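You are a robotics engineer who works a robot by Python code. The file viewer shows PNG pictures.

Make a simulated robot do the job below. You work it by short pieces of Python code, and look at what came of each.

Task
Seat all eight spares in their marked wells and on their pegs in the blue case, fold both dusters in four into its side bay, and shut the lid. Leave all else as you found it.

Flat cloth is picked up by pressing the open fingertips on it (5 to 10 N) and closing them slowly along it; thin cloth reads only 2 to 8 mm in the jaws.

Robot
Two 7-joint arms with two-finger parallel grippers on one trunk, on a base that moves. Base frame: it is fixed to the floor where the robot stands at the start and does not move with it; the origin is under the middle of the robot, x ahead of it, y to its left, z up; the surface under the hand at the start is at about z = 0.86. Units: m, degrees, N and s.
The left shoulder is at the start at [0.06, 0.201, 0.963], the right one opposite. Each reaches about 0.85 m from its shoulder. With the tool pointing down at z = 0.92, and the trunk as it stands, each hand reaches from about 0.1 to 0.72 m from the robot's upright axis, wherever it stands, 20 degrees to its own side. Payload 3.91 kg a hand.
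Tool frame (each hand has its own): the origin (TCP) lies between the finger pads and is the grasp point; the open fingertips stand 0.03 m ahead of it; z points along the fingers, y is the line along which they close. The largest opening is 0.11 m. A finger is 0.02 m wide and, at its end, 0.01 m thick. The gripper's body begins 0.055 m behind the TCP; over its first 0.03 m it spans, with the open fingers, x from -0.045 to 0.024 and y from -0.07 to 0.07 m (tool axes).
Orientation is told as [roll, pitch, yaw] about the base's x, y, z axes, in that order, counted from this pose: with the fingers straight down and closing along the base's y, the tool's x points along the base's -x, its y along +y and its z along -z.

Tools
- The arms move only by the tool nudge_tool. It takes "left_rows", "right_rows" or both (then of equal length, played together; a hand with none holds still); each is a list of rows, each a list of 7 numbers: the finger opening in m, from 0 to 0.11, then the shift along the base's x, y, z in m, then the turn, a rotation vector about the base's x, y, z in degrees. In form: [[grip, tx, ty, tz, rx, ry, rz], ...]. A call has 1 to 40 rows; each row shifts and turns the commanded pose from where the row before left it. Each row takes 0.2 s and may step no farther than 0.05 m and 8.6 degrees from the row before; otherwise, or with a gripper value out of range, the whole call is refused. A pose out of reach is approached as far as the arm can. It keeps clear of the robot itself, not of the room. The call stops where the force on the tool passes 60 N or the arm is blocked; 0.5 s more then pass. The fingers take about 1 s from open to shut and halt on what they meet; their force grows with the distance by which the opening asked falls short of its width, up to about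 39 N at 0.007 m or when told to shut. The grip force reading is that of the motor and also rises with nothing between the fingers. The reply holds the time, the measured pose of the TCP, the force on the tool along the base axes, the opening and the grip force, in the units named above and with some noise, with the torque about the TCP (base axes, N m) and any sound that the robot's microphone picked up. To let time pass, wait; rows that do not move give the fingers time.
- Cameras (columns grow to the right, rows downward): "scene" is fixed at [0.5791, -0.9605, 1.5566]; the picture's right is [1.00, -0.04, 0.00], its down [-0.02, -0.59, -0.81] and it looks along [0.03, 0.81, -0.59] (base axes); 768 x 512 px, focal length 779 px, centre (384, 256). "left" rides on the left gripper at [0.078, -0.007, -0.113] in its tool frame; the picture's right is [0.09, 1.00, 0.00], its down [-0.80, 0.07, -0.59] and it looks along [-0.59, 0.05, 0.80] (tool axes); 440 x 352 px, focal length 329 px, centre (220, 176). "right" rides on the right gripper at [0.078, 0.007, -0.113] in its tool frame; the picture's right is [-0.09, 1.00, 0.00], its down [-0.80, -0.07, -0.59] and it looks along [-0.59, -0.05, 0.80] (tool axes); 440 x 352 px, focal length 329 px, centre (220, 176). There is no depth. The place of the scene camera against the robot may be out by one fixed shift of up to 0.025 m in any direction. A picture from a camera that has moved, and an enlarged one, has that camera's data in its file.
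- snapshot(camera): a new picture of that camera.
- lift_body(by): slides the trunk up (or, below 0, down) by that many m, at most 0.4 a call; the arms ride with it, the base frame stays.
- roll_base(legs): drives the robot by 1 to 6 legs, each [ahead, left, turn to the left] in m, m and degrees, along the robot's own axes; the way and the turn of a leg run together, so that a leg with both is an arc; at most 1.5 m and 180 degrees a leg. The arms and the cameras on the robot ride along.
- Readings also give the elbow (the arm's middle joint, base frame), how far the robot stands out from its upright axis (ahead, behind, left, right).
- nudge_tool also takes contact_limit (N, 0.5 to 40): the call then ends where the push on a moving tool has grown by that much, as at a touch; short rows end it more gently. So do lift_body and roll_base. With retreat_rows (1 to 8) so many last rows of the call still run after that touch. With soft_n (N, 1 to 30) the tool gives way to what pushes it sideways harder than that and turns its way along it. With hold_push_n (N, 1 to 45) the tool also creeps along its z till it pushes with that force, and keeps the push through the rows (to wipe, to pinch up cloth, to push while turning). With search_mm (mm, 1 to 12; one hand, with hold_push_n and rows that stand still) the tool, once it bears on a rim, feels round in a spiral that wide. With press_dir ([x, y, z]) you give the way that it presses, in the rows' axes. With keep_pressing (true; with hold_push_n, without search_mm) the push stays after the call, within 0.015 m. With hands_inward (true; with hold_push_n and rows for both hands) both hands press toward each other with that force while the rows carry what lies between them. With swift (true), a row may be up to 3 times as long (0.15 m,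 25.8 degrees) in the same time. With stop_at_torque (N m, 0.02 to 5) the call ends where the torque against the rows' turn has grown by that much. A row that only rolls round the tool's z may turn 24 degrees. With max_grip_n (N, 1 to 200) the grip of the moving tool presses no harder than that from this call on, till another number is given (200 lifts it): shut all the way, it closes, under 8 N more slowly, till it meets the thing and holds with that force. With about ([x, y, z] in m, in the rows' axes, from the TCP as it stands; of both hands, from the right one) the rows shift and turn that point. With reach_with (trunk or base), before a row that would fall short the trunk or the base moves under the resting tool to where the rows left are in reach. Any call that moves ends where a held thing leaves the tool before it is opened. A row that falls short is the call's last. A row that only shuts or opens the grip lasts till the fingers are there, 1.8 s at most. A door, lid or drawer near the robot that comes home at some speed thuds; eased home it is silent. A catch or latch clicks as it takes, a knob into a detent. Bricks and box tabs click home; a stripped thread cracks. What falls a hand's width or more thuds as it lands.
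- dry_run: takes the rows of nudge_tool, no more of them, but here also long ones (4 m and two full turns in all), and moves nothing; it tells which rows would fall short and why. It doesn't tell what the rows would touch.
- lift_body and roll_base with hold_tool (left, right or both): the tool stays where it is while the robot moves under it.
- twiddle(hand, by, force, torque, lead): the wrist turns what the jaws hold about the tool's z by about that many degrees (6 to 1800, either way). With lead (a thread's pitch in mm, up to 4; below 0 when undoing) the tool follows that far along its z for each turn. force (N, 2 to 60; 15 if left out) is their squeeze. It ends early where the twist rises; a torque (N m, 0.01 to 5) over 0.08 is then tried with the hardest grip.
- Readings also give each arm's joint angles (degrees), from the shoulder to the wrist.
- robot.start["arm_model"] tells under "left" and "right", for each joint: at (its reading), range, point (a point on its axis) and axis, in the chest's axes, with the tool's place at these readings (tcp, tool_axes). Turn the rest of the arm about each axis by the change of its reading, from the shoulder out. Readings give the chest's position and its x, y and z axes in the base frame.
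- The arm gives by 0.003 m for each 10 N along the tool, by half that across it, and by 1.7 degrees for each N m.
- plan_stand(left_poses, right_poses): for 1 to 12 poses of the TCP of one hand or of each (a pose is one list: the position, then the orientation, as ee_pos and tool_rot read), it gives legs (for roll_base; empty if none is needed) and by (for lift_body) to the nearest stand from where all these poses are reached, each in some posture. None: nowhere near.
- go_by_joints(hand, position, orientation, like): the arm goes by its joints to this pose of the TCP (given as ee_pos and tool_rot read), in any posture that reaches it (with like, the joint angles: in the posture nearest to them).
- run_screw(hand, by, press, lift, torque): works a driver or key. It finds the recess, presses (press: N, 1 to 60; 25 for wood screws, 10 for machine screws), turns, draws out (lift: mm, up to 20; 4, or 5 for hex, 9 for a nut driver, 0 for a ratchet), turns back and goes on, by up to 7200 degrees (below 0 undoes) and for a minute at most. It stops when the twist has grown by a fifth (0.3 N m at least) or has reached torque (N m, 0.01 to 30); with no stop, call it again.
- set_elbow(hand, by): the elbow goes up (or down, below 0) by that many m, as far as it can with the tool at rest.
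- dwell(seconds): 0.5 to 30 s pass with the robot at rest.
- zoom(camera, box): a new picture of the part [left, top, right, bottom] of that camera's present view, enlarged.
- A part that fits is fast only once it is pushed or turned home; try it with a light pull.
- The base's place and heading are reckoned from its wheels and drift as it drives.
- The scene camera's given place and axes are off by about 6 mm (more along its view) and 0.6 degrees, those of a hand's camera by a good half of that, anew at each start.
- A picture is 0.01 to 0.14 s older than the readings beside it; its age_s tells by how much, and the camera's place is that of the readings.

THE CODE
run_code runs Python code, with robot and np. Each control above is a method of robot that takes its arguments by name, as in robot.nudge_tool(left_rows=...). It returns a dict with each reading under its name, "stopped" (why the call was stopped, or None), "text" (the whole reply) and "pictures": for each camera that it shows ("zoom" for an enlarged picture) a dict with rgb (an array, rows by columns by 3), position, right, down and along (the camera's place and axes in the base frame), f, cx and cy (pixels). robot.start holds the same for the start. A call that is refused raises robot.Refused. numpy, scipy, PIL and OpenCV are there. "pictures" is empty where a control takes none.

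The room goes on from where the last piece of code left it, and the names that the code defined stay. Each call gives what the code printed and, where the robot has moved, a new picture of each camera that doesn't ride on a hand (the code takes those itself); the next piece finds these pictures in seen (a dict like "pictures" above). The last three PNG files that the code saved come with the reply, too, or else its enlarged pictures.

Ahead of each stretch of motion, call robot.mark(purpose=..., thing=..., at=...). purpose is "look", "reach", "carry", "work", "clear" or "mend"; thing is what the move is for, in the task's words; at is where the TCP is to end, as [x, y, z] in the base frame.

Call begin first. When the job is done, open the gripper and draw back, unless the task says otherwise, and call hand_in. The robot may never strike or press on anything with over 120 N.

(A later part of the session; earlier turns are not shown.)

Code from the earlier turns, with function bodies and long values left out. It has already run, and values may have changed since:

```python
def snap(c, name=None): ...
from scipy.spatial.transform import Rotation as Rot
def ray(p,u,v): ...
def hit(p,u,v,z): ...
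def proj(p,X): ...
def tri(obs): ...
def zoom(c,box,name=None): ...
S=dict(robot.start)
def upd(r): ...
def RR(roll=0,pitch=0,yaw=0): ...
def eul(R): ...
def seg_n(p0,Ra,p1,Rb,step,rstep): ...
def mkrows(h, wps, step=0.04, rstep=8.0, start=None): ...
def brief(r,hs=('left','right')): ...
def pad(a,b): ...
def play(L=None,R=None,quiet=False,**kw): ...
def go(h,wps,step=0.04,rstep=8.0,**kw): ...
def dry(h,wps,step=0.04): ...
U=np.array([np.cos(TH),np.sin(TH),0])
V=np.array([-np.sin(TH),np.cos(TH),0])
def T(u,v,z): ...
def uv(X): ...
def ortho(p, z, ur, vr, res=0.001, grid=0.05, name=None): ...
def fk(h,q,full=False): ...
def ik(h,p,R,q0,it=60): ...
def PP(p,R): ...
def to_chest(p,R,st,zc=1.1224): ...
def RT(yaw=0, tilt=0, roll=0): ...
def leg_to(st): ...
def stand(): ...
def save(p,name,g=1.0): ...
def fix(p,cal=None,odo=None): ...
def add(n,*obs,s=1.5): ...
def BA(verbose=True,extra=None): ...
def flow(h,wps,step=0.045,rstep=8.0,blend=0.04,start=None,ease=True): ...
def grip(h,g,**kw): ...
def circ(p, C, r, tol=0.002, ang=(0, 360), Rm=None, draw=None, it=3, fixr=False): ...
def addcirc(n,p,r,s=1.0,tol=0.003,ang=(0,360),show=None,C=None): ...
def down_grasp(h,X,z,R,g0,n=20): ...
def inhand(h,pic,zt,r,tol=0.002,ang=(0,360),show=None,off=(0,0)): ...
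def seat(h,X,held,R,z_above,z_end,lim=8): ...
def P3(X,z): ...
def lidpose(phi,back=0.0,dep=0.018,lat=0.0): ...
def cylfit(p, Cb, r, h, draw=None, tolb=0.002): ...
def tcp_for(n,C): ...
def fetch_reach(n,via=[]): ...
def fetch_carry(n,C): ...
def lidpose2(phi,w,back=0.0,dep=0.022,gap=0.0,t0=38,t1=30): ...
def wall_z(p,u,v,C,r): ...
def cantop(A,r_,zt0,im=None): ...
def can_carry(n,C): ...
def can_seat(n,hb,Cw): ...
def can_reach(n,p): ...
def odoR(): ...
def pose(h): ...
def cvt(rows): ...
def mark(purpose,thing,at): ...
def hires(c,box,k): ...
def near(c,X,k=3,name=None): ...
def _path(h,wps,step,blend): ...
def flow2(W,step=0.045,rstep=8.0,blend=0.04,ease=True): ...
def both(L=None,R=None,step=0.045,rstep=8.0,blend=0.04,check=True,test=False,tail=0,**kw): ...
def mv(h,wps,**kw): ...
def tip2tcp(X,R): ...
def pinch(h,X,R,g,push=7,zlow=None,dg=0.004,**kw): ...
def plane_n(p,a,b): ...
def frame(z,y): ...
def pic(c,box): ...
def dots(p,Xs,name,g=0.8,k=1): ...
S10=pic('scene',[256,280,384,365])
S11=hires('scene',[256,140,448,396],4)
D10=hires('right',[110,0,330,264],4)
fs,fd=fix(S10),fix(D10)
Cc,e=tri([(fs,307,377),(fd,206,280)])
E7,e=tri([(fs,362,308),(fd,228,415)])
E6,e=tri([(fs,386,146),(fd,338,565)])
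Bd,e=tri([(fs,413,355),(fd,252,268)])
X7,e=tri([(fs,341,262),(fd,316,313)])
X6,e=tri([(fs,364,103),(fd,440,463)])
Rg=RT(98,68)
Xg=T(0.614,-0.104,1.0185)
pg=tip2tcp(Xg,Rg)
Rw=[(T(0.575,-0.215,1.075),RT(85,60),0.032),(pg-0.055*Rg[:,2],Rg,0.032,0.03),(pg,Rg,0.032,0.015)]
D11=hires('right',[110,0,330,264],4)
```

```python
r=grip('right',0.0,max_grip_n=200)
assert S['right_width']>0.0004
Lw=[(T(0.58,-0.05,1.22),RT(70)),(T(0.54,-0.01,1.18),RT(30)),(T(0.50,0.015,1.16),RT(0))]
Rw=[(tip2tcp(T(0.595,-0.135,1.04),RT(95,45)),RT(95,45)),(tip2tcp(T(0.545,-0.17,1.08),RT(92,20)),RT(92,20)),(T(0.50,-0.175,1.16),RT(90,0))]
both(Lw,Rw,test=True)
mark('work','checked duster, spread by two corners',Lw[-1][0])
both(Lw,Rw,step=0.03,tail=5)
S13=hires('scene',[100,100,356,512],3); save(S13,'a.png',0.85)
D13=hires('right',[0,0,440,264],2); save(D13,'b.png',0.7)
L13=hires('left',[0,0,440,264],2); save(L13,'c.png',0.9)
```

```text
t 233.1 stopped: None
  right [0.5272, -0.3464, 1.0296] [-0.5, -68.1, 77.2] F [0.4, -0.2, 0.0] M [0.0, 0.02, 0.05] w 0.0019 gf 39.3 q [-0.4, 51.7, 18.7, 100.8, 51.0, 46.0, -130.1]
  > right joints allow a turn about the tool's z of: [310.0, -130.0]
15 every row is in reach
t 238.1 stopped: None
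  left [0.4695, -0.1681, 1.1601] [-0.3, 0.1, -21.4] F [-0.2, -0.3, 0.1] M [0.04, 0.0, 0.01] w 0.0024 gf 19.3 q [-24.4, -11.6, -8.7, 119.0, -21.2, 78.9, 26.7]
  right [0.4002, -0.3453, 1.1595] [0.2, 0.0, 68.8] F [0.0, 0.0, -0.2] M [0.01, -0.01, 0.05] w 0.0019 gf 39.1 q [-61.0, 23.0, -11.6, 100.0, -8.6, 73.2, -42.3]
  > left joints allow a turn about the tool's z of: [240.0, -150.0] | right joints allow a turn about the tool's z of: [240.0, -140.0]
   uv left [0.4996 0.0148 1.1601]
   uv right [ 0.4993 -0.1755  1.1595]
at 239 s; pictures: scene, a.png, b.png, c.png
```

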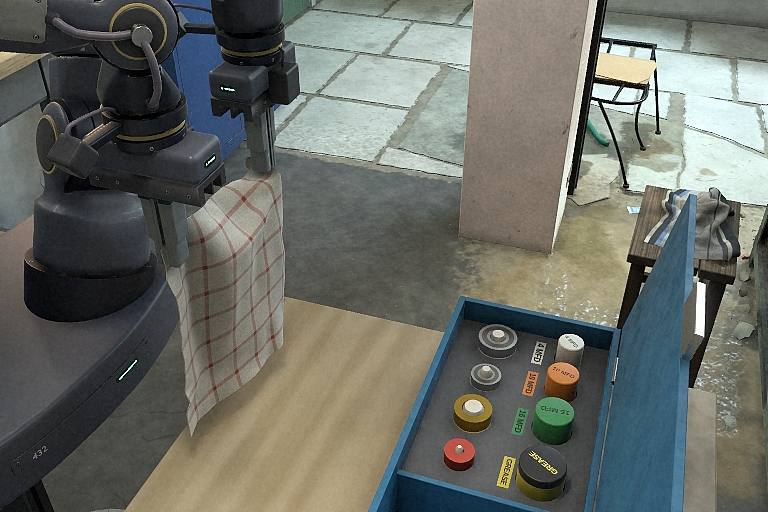

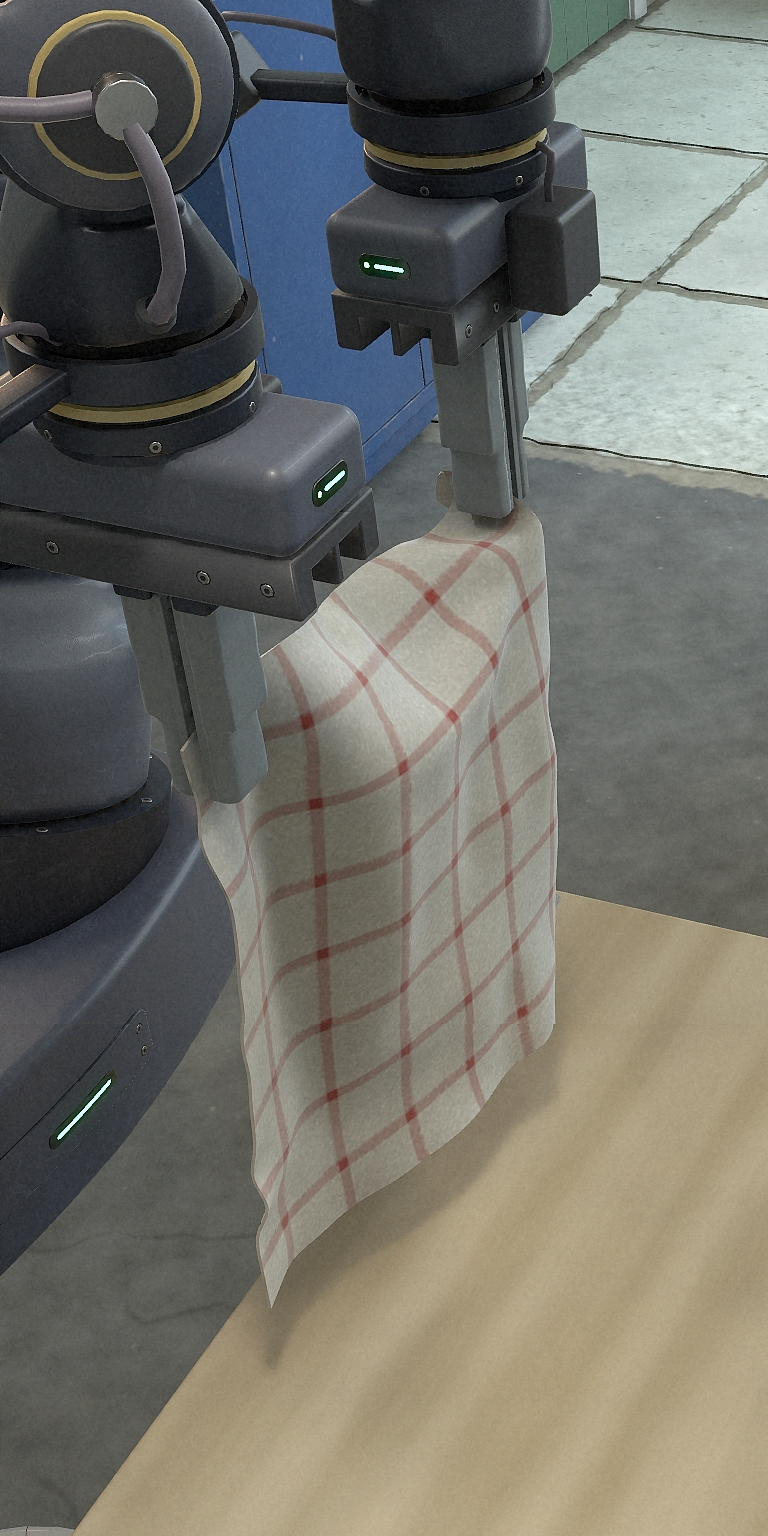

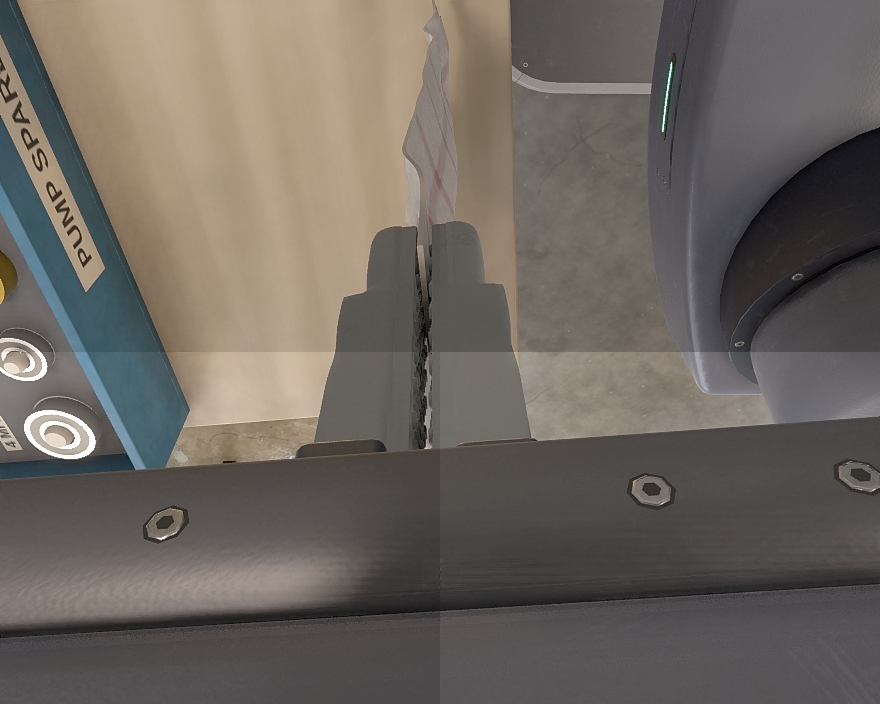

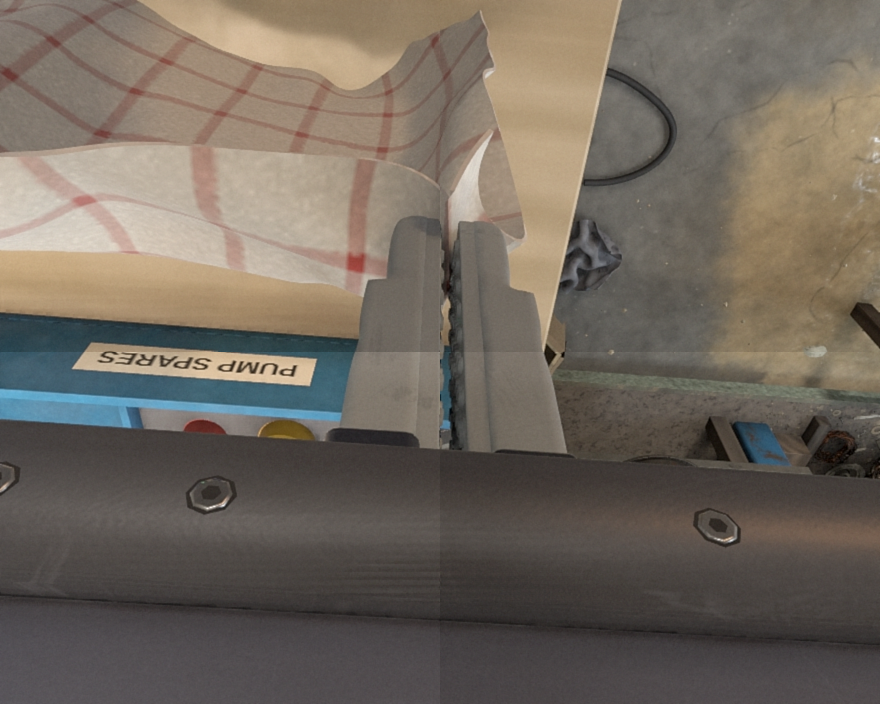

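```python
vL,vR=0.018,-0.180
path=[(0.515,1.128),(0.56,1.092),(0.63,1.035),(0.70,0.985)]
mark('work','checked duster, lower half laid down',T(0.70,vL,0.985))
both([(T(u,vL,z),RT(0)) for u,z in path],[(T(u,vR,z),RT(90)) for u,z in path],step=0.022,tail=2)
S14=hires('scene',[128,220,512,512],2); save(S14,'a.png',0.85)
D14=hires('right',[0,0,440,264],2); save(D14,'b.png',0.7)
save(ortho(fix(S14),0.862,(0.42,0.76),(-0.28,0.14),0.0005,0.05),'c.png',0.85)
```

```text
t 242.7 stopped: None
  left [0.6578, -0.2377, 0.9847] [-0.2, -0.1, -21.4] F [-0.2, -0.3, 0.1] M [0.02, 0.0, 0.01] w 0.0024 gf 19.5 q [-9.1, 34.1, -17.2, 97.5, -13.9, 48.3, 9.5]
  right [0.5858, -0.4222, 0.9851] [-0.1, 0.0, 68.5] F [-0.2, 0.0, -0.2] M [0.01, -0.02, 0.05] w 0.0019 gf 39.6 q [-38.4, 57.4, -12.8, 75.7, -7.6, 58.0, -60.3]
  > left joints allow a turn about the tool's z of: [210.0, -210.0] | right joints allow a turn about the tool's z of: [270.0, -130.0]
   uv left [0.7003 0.0182 0.9847]
   uv right [ 0.7001 -0.1798  0.9851]
at 243 s; pictures: scene, a.png, b.png, c.png
```

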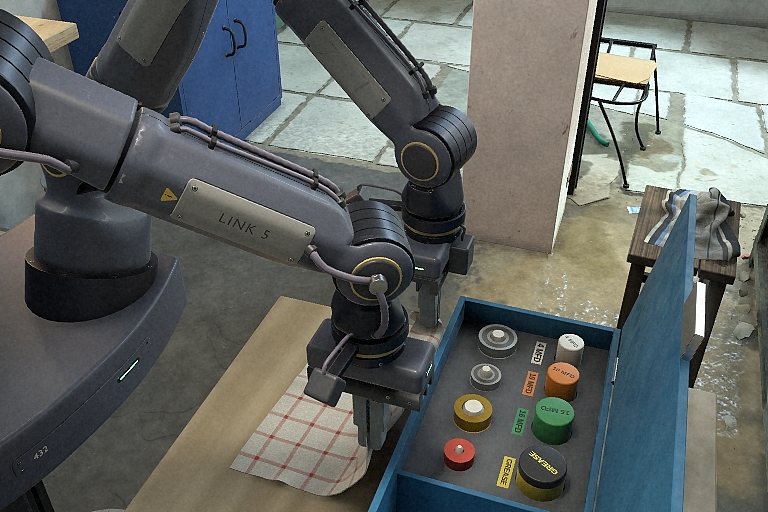

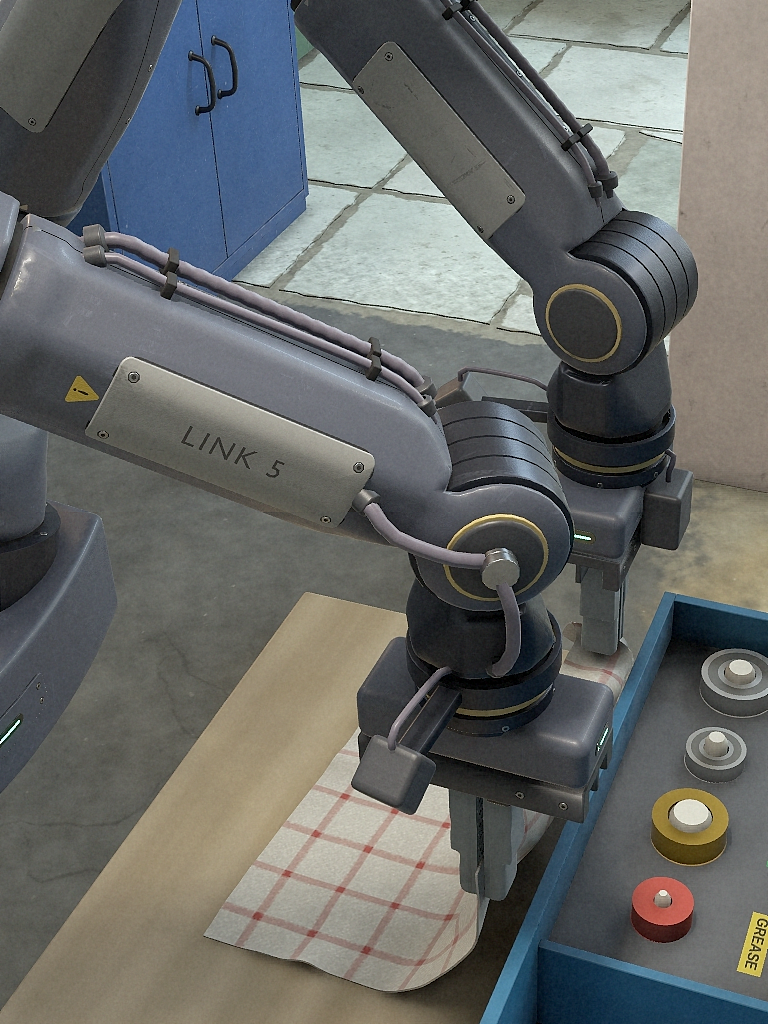

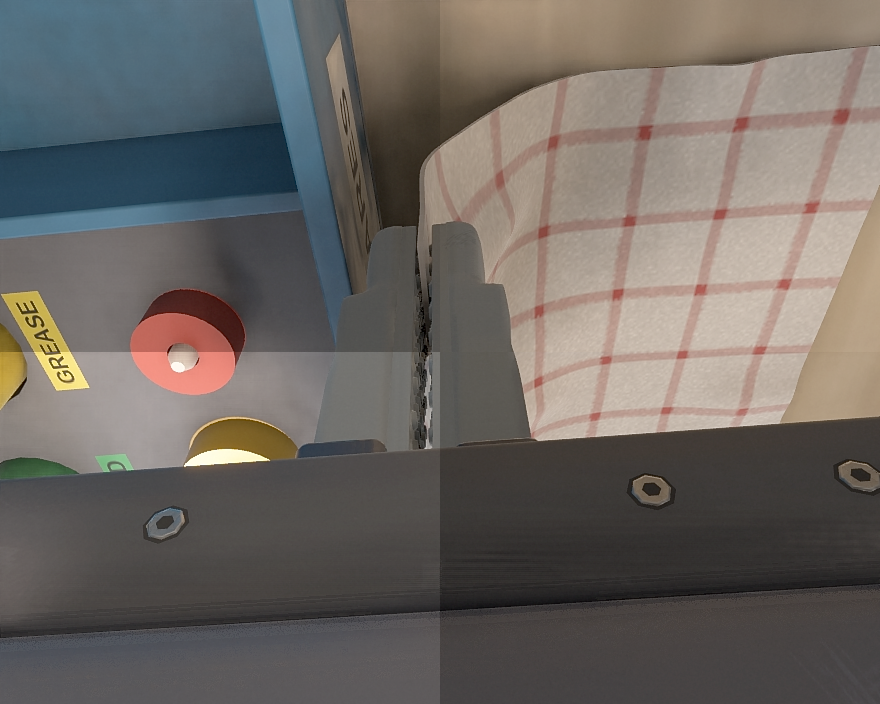

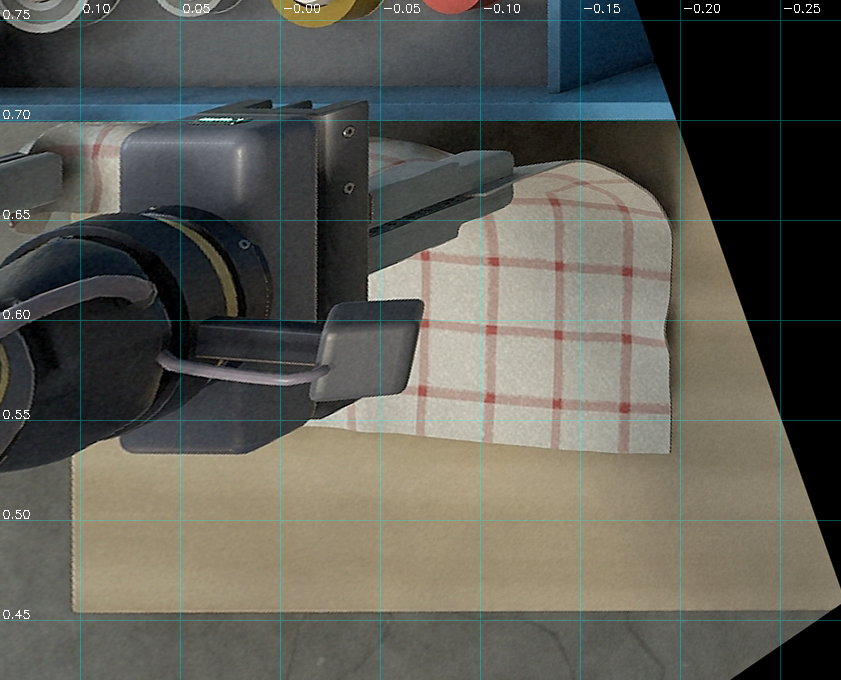

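```python
def RV_(R,t): return Rot.from_rotvec(-V*np.radians(t)).as_matrix()@R   # lean so that the fingers point to +u
Lw=[(tip2tcp(T(u,0.018,z),RT(0)),RT(0)) for u,z in ((0.672,0.96),(0.63,0.95),(0.595,0.922))]
Rw=[(tip2tcp(T(u,-0.181,z),RV_(RT(90),t)),RV_(RT(90),t)) for u,z,t in ((0.66,0.96,8),(0.616,0.95,18),(0.581,0.922,28))]
both(Lw,Rw,test=True)
mark('work','checked duster, first fold',T(0.569,0.018,0.90))
both(Lw,Rw,step=0.022)
S15=hires('scene',[192,256,576,512],4); save(S15['rgb'][:,:1100],'a.png',0.85)
D15=hires('right',[0,0,440,176],2); L15=hires('left',[0,0,440,176],2); save(np.vstack([D15['rgb'],L15['rgb']]),'b.png',0.8)
save(np.hstack([ortho(fix(p),0.862,(0.48,0.72),(-0.24,0.10),0.0005,0.05) for p in (L15,D15)]),'c.png',0.85)
```

```text
5 every row is in reach
t 244.8 stopped: None
  left [0.5591, -0.2001, 0.9524] [0.3, 0.1, -21.4] F [-0.3, -0.4, 0.1] M [0.03, 0.0, 0.01] w 0.0024 gf 19.4 q [-13.4, 27.0, -21.3, 120.8, -19.9, 33.4, 16.5]
  right [0.4615, -0.3756, 0.9484] [-27.7, 0.3, 68.9] F [0.0, -0.2, -0.1] M [0.05, 0.03, 0.02] w 0.0019 gf 38.9 q [-77.8, 55.5, -37.9, 121.8, -16.9, 6.0, -29.1]
  > left joints allow a turn about the tool's z of: [220.0, -210.0] | right joints allow a turn about the tool's z of: [220.0, -200.0]
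   uv left [0.5947 0.0175 0.9524]
   uv right [ 0.5674 -0.1815  0.9484]
at 246 s; pictures: scene, a.png, b.png, c.png
```

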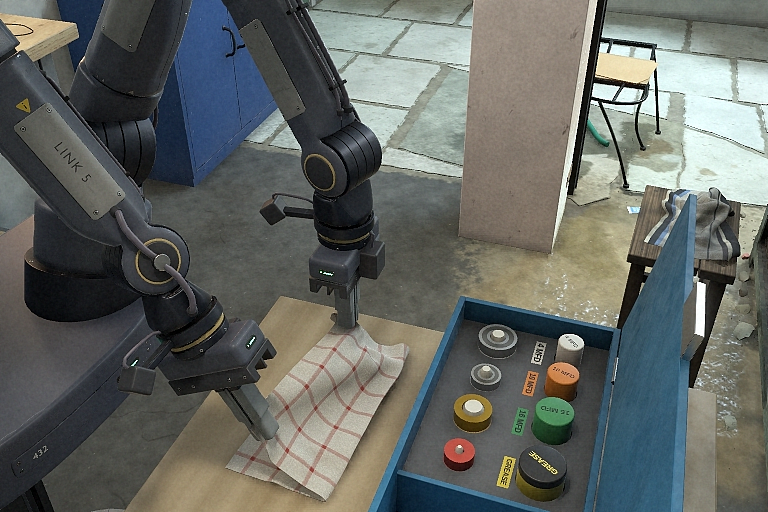

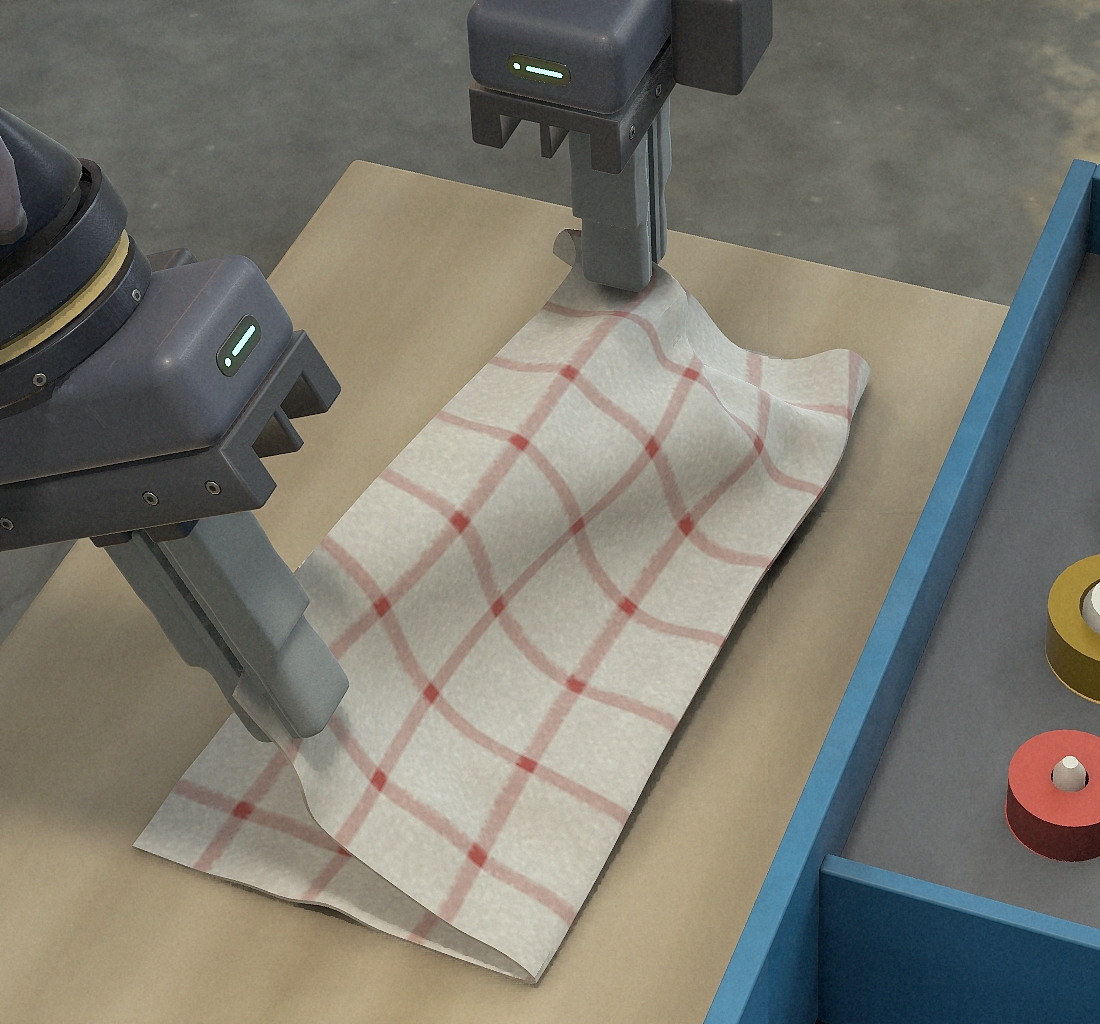

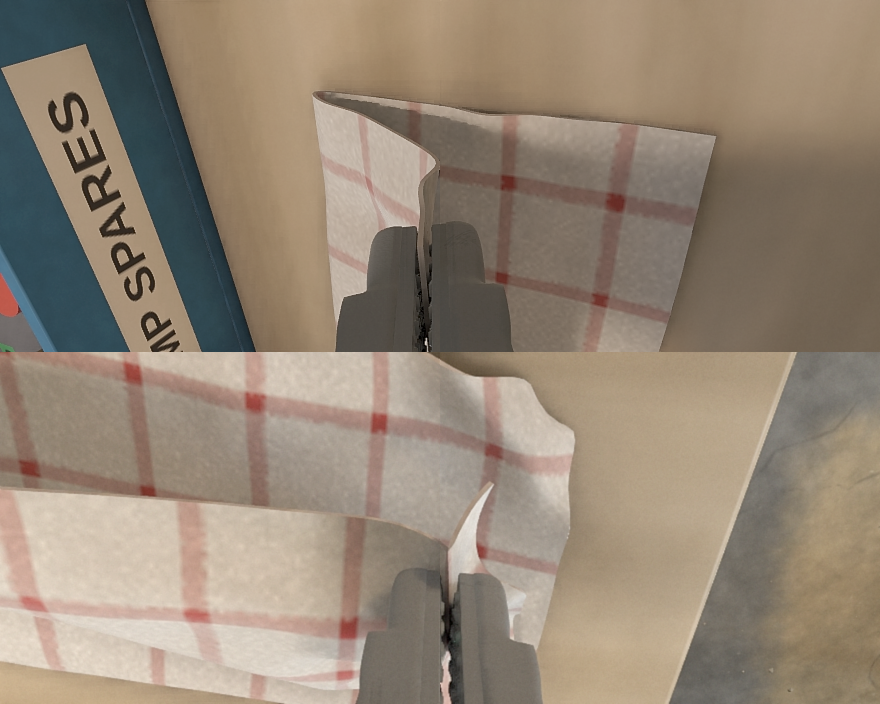

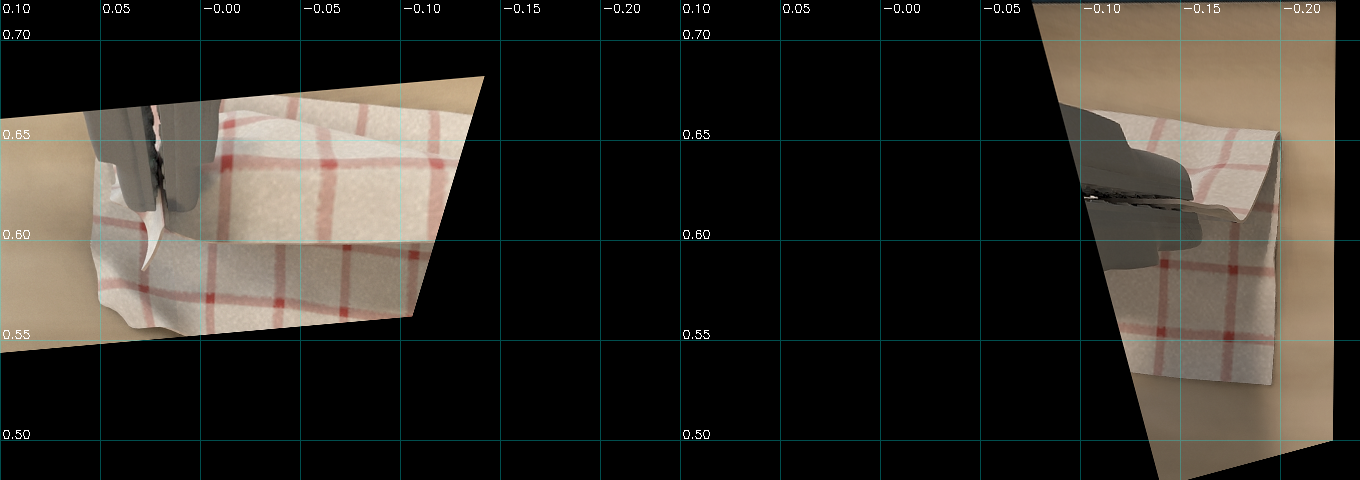

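```python
Rr=RV_(RT(90),30)
Lw=[(tip2tcp(T(0.578,0.017,0.892),RT(0)),RT(0)),(tip2tcp(T(0.571,0.016,0.868),RT(0)),RT(0))]
Rw=[(tip2tcp(T(0.558,-0.183,0.895),Rr),Rr),(tip2tcp(T(0.549,-0.183,0.874),Rr),Rr)]
both(Lw,Rw,step=0.015)
mark('clear','checked duster',T(0.56,0.02,1.0))
play(L=[[0.03,0,0,0,0,0,0]],R=[[0.012,0,0,0,0,0,0]])
S16=near('scene',T(0.6,-0.07,0.87),2.6,'a.png')
D16=hires('right',[110,0,330,176],4); L16=hires('left',[110,0,330,176],4); save(np.hstack([D16['rgb'],L16['rgb']]),'b.png',0.8)
```

```text
t 247.2 stopped: None
  left [0.5371, -0.1926, 0.8977] [-0.3, 0.0, -20.9] F [-0.4, -0.4, 0.7] M [0.01, 0.01, 0.01] w 0.0024 gf 19.6 q [-10.9, 35.0, -22.5, 125.8, -20.9, 19.8, 18.0]
  right [0.4296, -0.3643, 0.9006] [-30.1, -0.2, 68.9] F [0.2, 0.1, -0.1] M [0.05, 0.02, 0.01] w 0.0019 gf 38.9 q [-84.7, 67.1, -38.7, 127.4, -11.3, -7.1, -23.1]
  > left joints allow a turn about the tool's z of: [230.0, -230.0] | right joints allow a turn about the tool's z of: [300.0, -100.0]
   uv left [0.5715 0.0165 0.8977]
   uv right [ 0.5336 -0.1825  0.9006]
t 247.9 stopped: None
  left [0.5373, -0.1922, 0.898] [-0.4, 0.1, -20.9] F [-0.1, -0.1, 0.4] M [0.01, 0.01, -0.01] w 0.0304 gf 0.0 q [-10.7, 34.9, -22.4, 125.7, -20.8, 20.0, 17.8]
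  right [0.4295, -0.3651, 0.9006] [-30.4, -0.3, 68.9] F [0.0, -0.3, 0.0] M [0.04, -0.02, 0.0] w 0.0119 gf 0.0 q [-85.0, 67.4, -39.0, 127.6, -11.1, -7.7, -23.0]
  > left joints allow a turn about the tool's z of: [230.0, -230.0] | right joints allow a turn about the tool's z of: [300.0, -100.0]
at 248 s; pictures: scene, a.png, b.png
```

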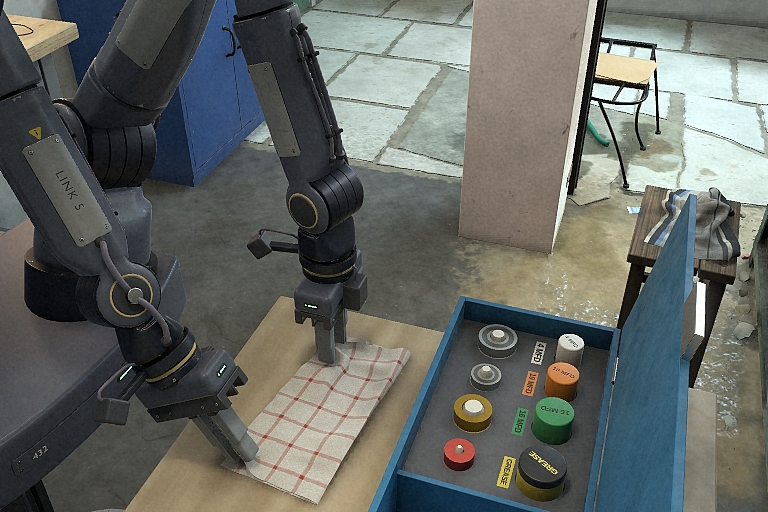

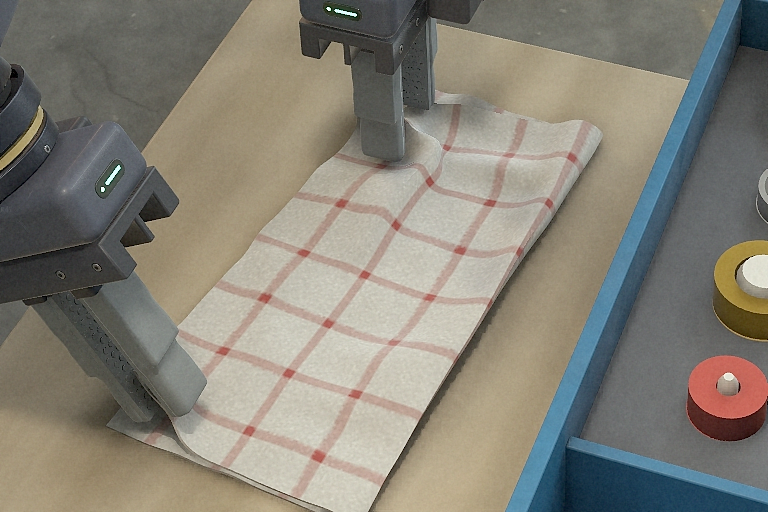

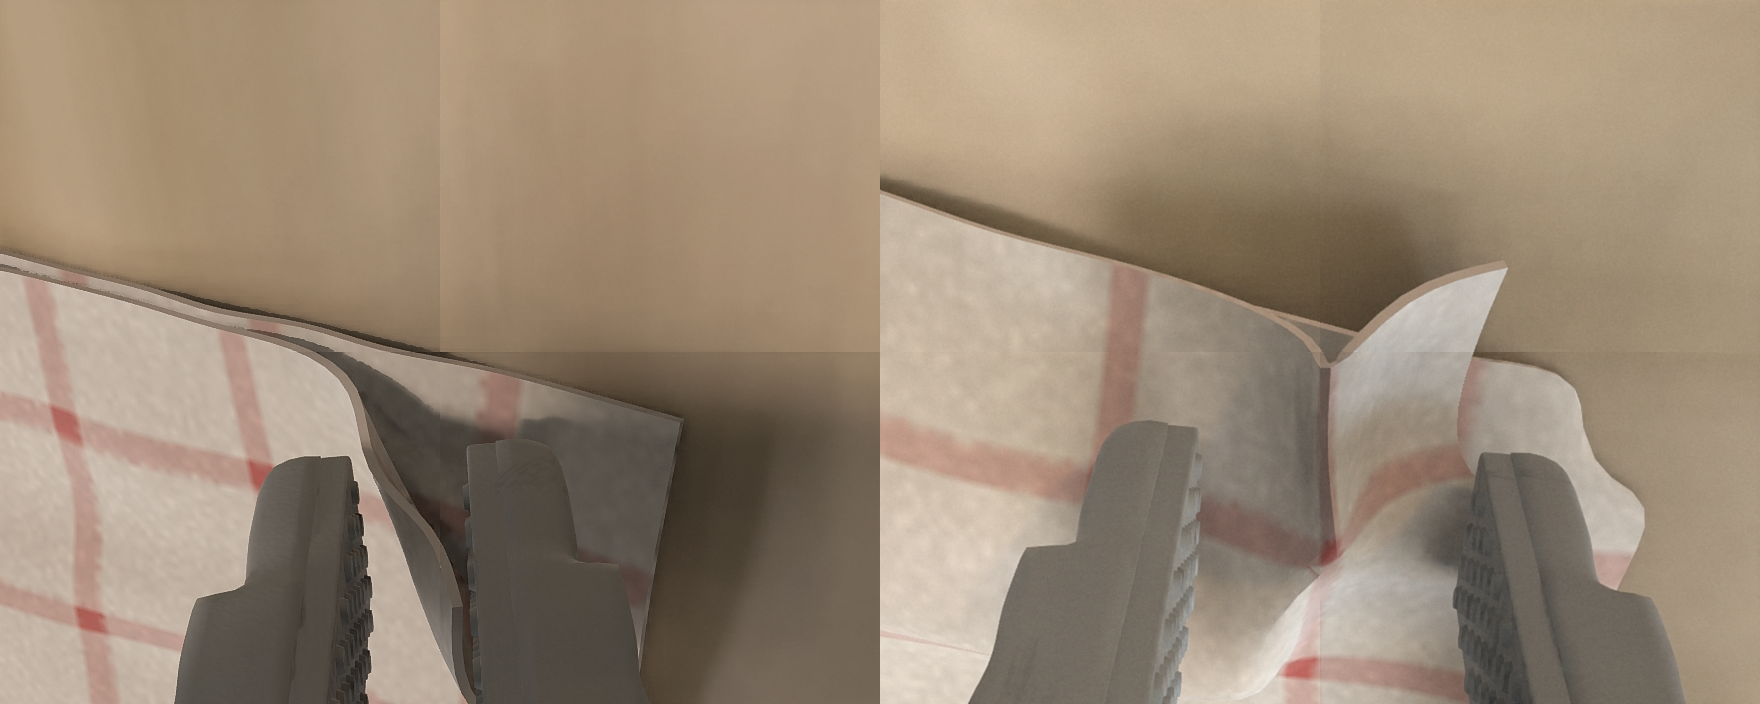

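```python
pL,RL=pose('left');pR,RRr=pose('right')
Lw=[(pL+[0,0,0.04],None,0.04,0.02),(T(0.56,0.07,1.02),RT(-35,8),0.08),(T(0.56,0.15,1.09),RT(-90,25),0.11)]
Rw=[(pR-RRr[:,2]*0.035-0.006*U,None,0.014,0.02),(T(0.53,-0.15,1.0),RV_(RT(60),12),0.045),(T(0.59,-0.072,1.03),RT(6),0.045)]
both(Lw,Rw,test=True)
mark('reach','checked duster, middle of the strip',T(0.60,-0.072,0.895))
both(Lw,Rw,blend=0.02)
D17=hires('right',[0,0,440,264],2); L17=hires('left',[0,0,440,264],2); S17=hires('scene',[192,256,576,512],4)
save(S17['rgb'][:,:1100],'a.png',0.85); save(np.vstack([D17['rgb'][:480],L17['rgb'][:480]]),'b.png',0.8)
save(np.hstack([ortho(fix(p),0.864,(0.48,0.72),(-0.24,0.10),0.0005,0.05) for p in (S17,L17)]),'c.png',0.85)
```

```text
15 every row is in reach
t 251.5 stopped: None
  left [0.5748, -0.0639, 1.0898] [0.2, -25.5, -111.2] F [0.6, -0.5, 1.3] M [0.13, 0.03, -0.05] w 0.11 gf 0.1 q [14.5, 5.1, -22.7, 105.3, 8.1, 71.2, -124.7]
  right [0.5221, -0.2813, 1.0299] [0.0, 0.3, -15.4] F [0.0, -0.1, -0.1] M [0.01, -0.02, 0.01] w 0.0449 gf 0.0 q [-71.7, 59.4, -37.8, 82.1, 20.6, 62.5, 21.9]
  > left joints allow a turn about the tool's z of: [50.0, -300.0] | right joints allow a turn about the tool's z of: [170.0, -240.0]
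   uv left [0.5599 0.1501 1.0898]
   uv right [ 0.5897 -0.0716  1.0299]
at 252 s; pictures: scene, a.png, b.png, c.png
```

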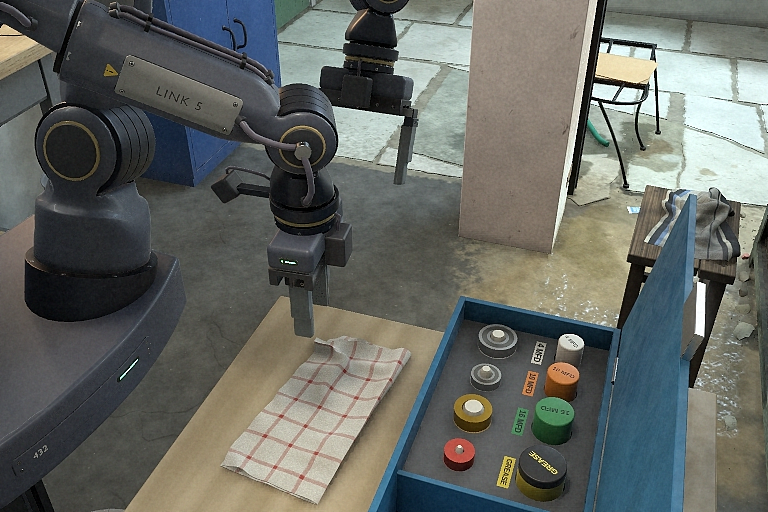

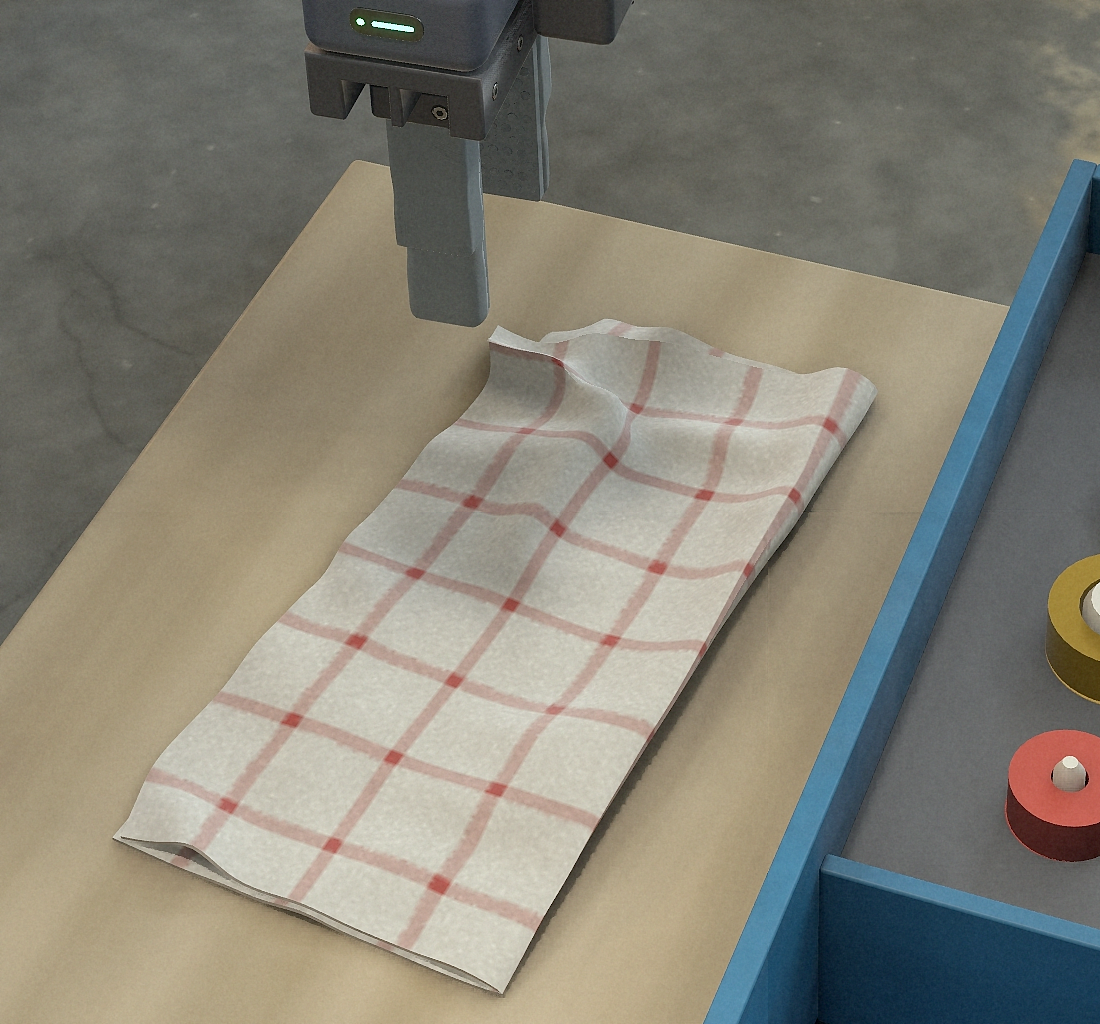

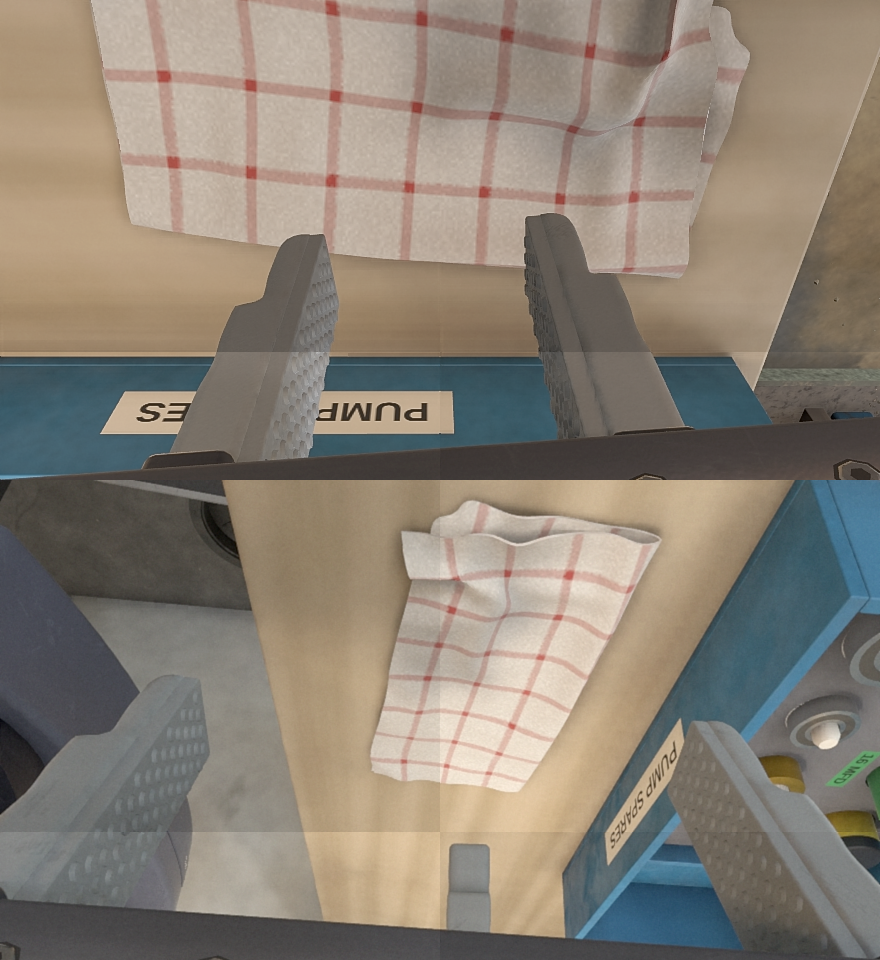

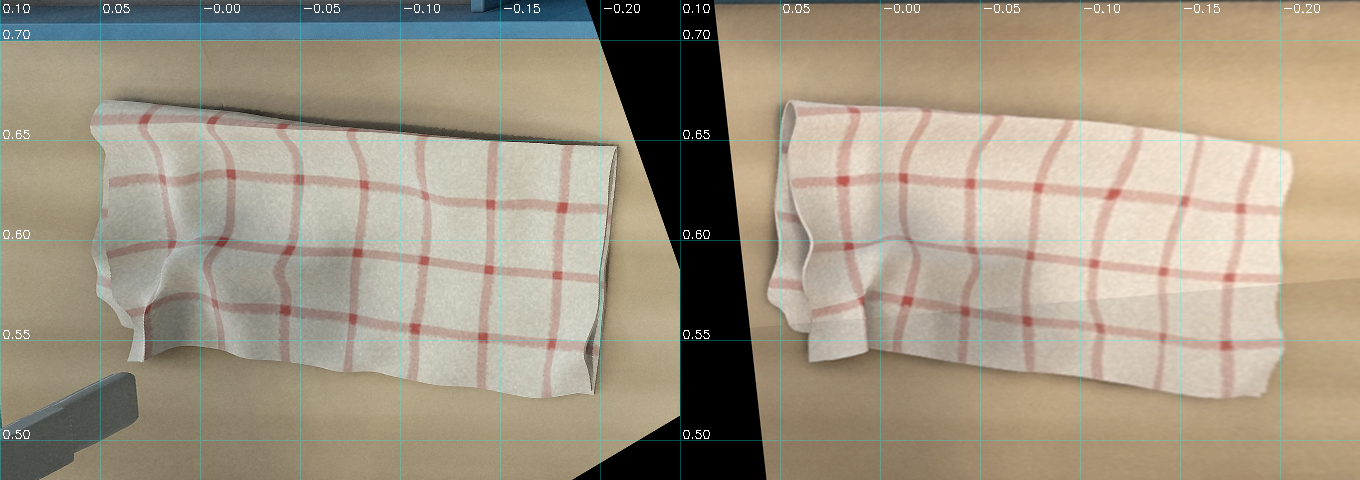

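```python
Rc=RT(-5.5); Xc=T(0.597,-0.0755,0.863)
mv('right',[(tip2tcp(Xc,Rc)+[0,0,0.018],Rc,0.044)],quiet=True)
pinch('right',Xc,Rc,0.044,push=8,dg=0.006)
S18=near('scene',T(0.6,-0.07,0.87),2.6,'a.png'); D18=hires('right',[0,0,440,176],2); L18=near('left',Xc,2); save(D18,'b.png',0.8); save(L18,'c.png')
```

```text
t 254.6 stopped: stopped in row 5 (right hand): the force on the tool changed by as much as was asked; the commanded pose now lies on the row's line, as far along as the tool got
  right [0.5282, -0.2882, 0.8923] [0.0, -0.3, -27.1] F [0.0, 0.0, 0.9] M [0.0, -0.01, 0.01] w 0.0439 gf 0.2 q [-66.6, 73.7, -34.3, 84.9, 28.6, 45.6, 27.3]
  > right joints allow a turn about the tool's z of: [160.0, -260.0] | stopped in row 5 (right hand): the force on the tool changed by as much as was asked; the commanded pose now lies on the row's line, as far along as the tool got
   uv right [ 0.5979 -0.0759  0.8923]
t 257.1 stopped: None
  right [0.5285, -0.2867, 0.8921] [0.3, -0.6, -27.0] F [0.3, 0.5, 6.1] M [0.06, -0.02, 0.0] w 0.0024 gf 26.9 q [-66.7, 73.6, -34.1, 85.0, 28.7, 45.1, 27.3]
  > right joints allow a turn about the tool's z of: [160.0, -260.0]
   uv [ 0.5976 -0.0743  0.8921]
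at 257 s; pictures: scene, a.png, b.png, c.png
```

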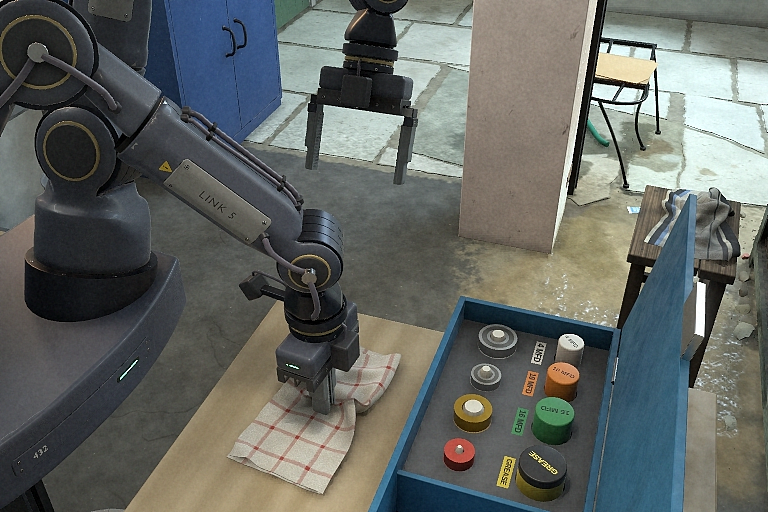

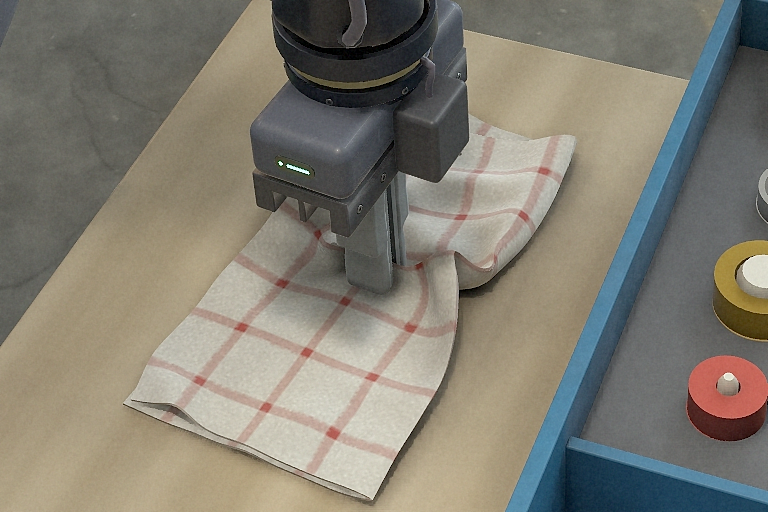

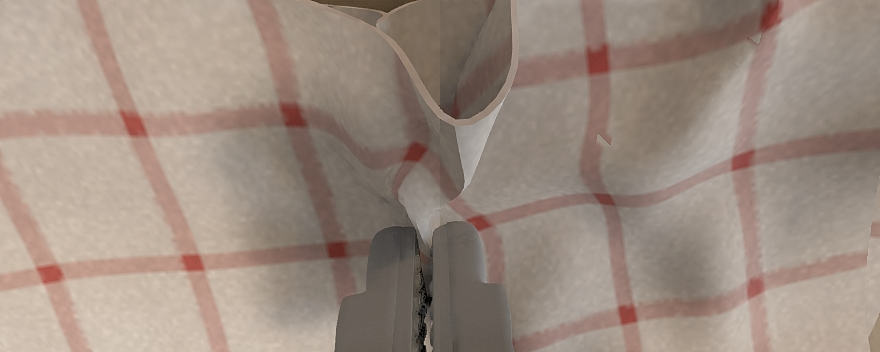

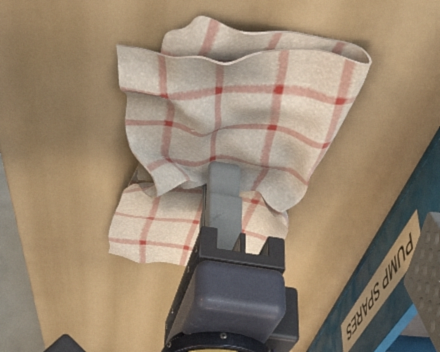

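```python
p,R=pose('right')
mark('work','checked duster, second fold',P3(p,1.03))
mv('right',[(P3(p,0.94),Rc,None,0.012)])
S19=near('scene',T(0.6,-0.07,0.88),3,'a.png'); D19=hires('right',[0,0,440,176],2); L19=near('left',Xc,2); save(D19,'b.png',0.8); save(L19,'c.png')
```

```text
t 258.4 stopped: None
  right [0.5281, -0.2881, 0.937] [-0.2, 0.5, -26.5] F [0.0, -0.3, -0.1] M [0.04, -0.01, 0.0] w 0.0022 gf 26.8 q [-68.0, 68.9, -35.8, 84.3, 26.1, 51.6, 28.4]
  > right joints allow a turn about the tool's z of: [160.0, -250.0]
   uv right [ 0.5977 -0.0758  0.937 ]
at 259 s; pictures: scene, a.png, b.png, c.png
```

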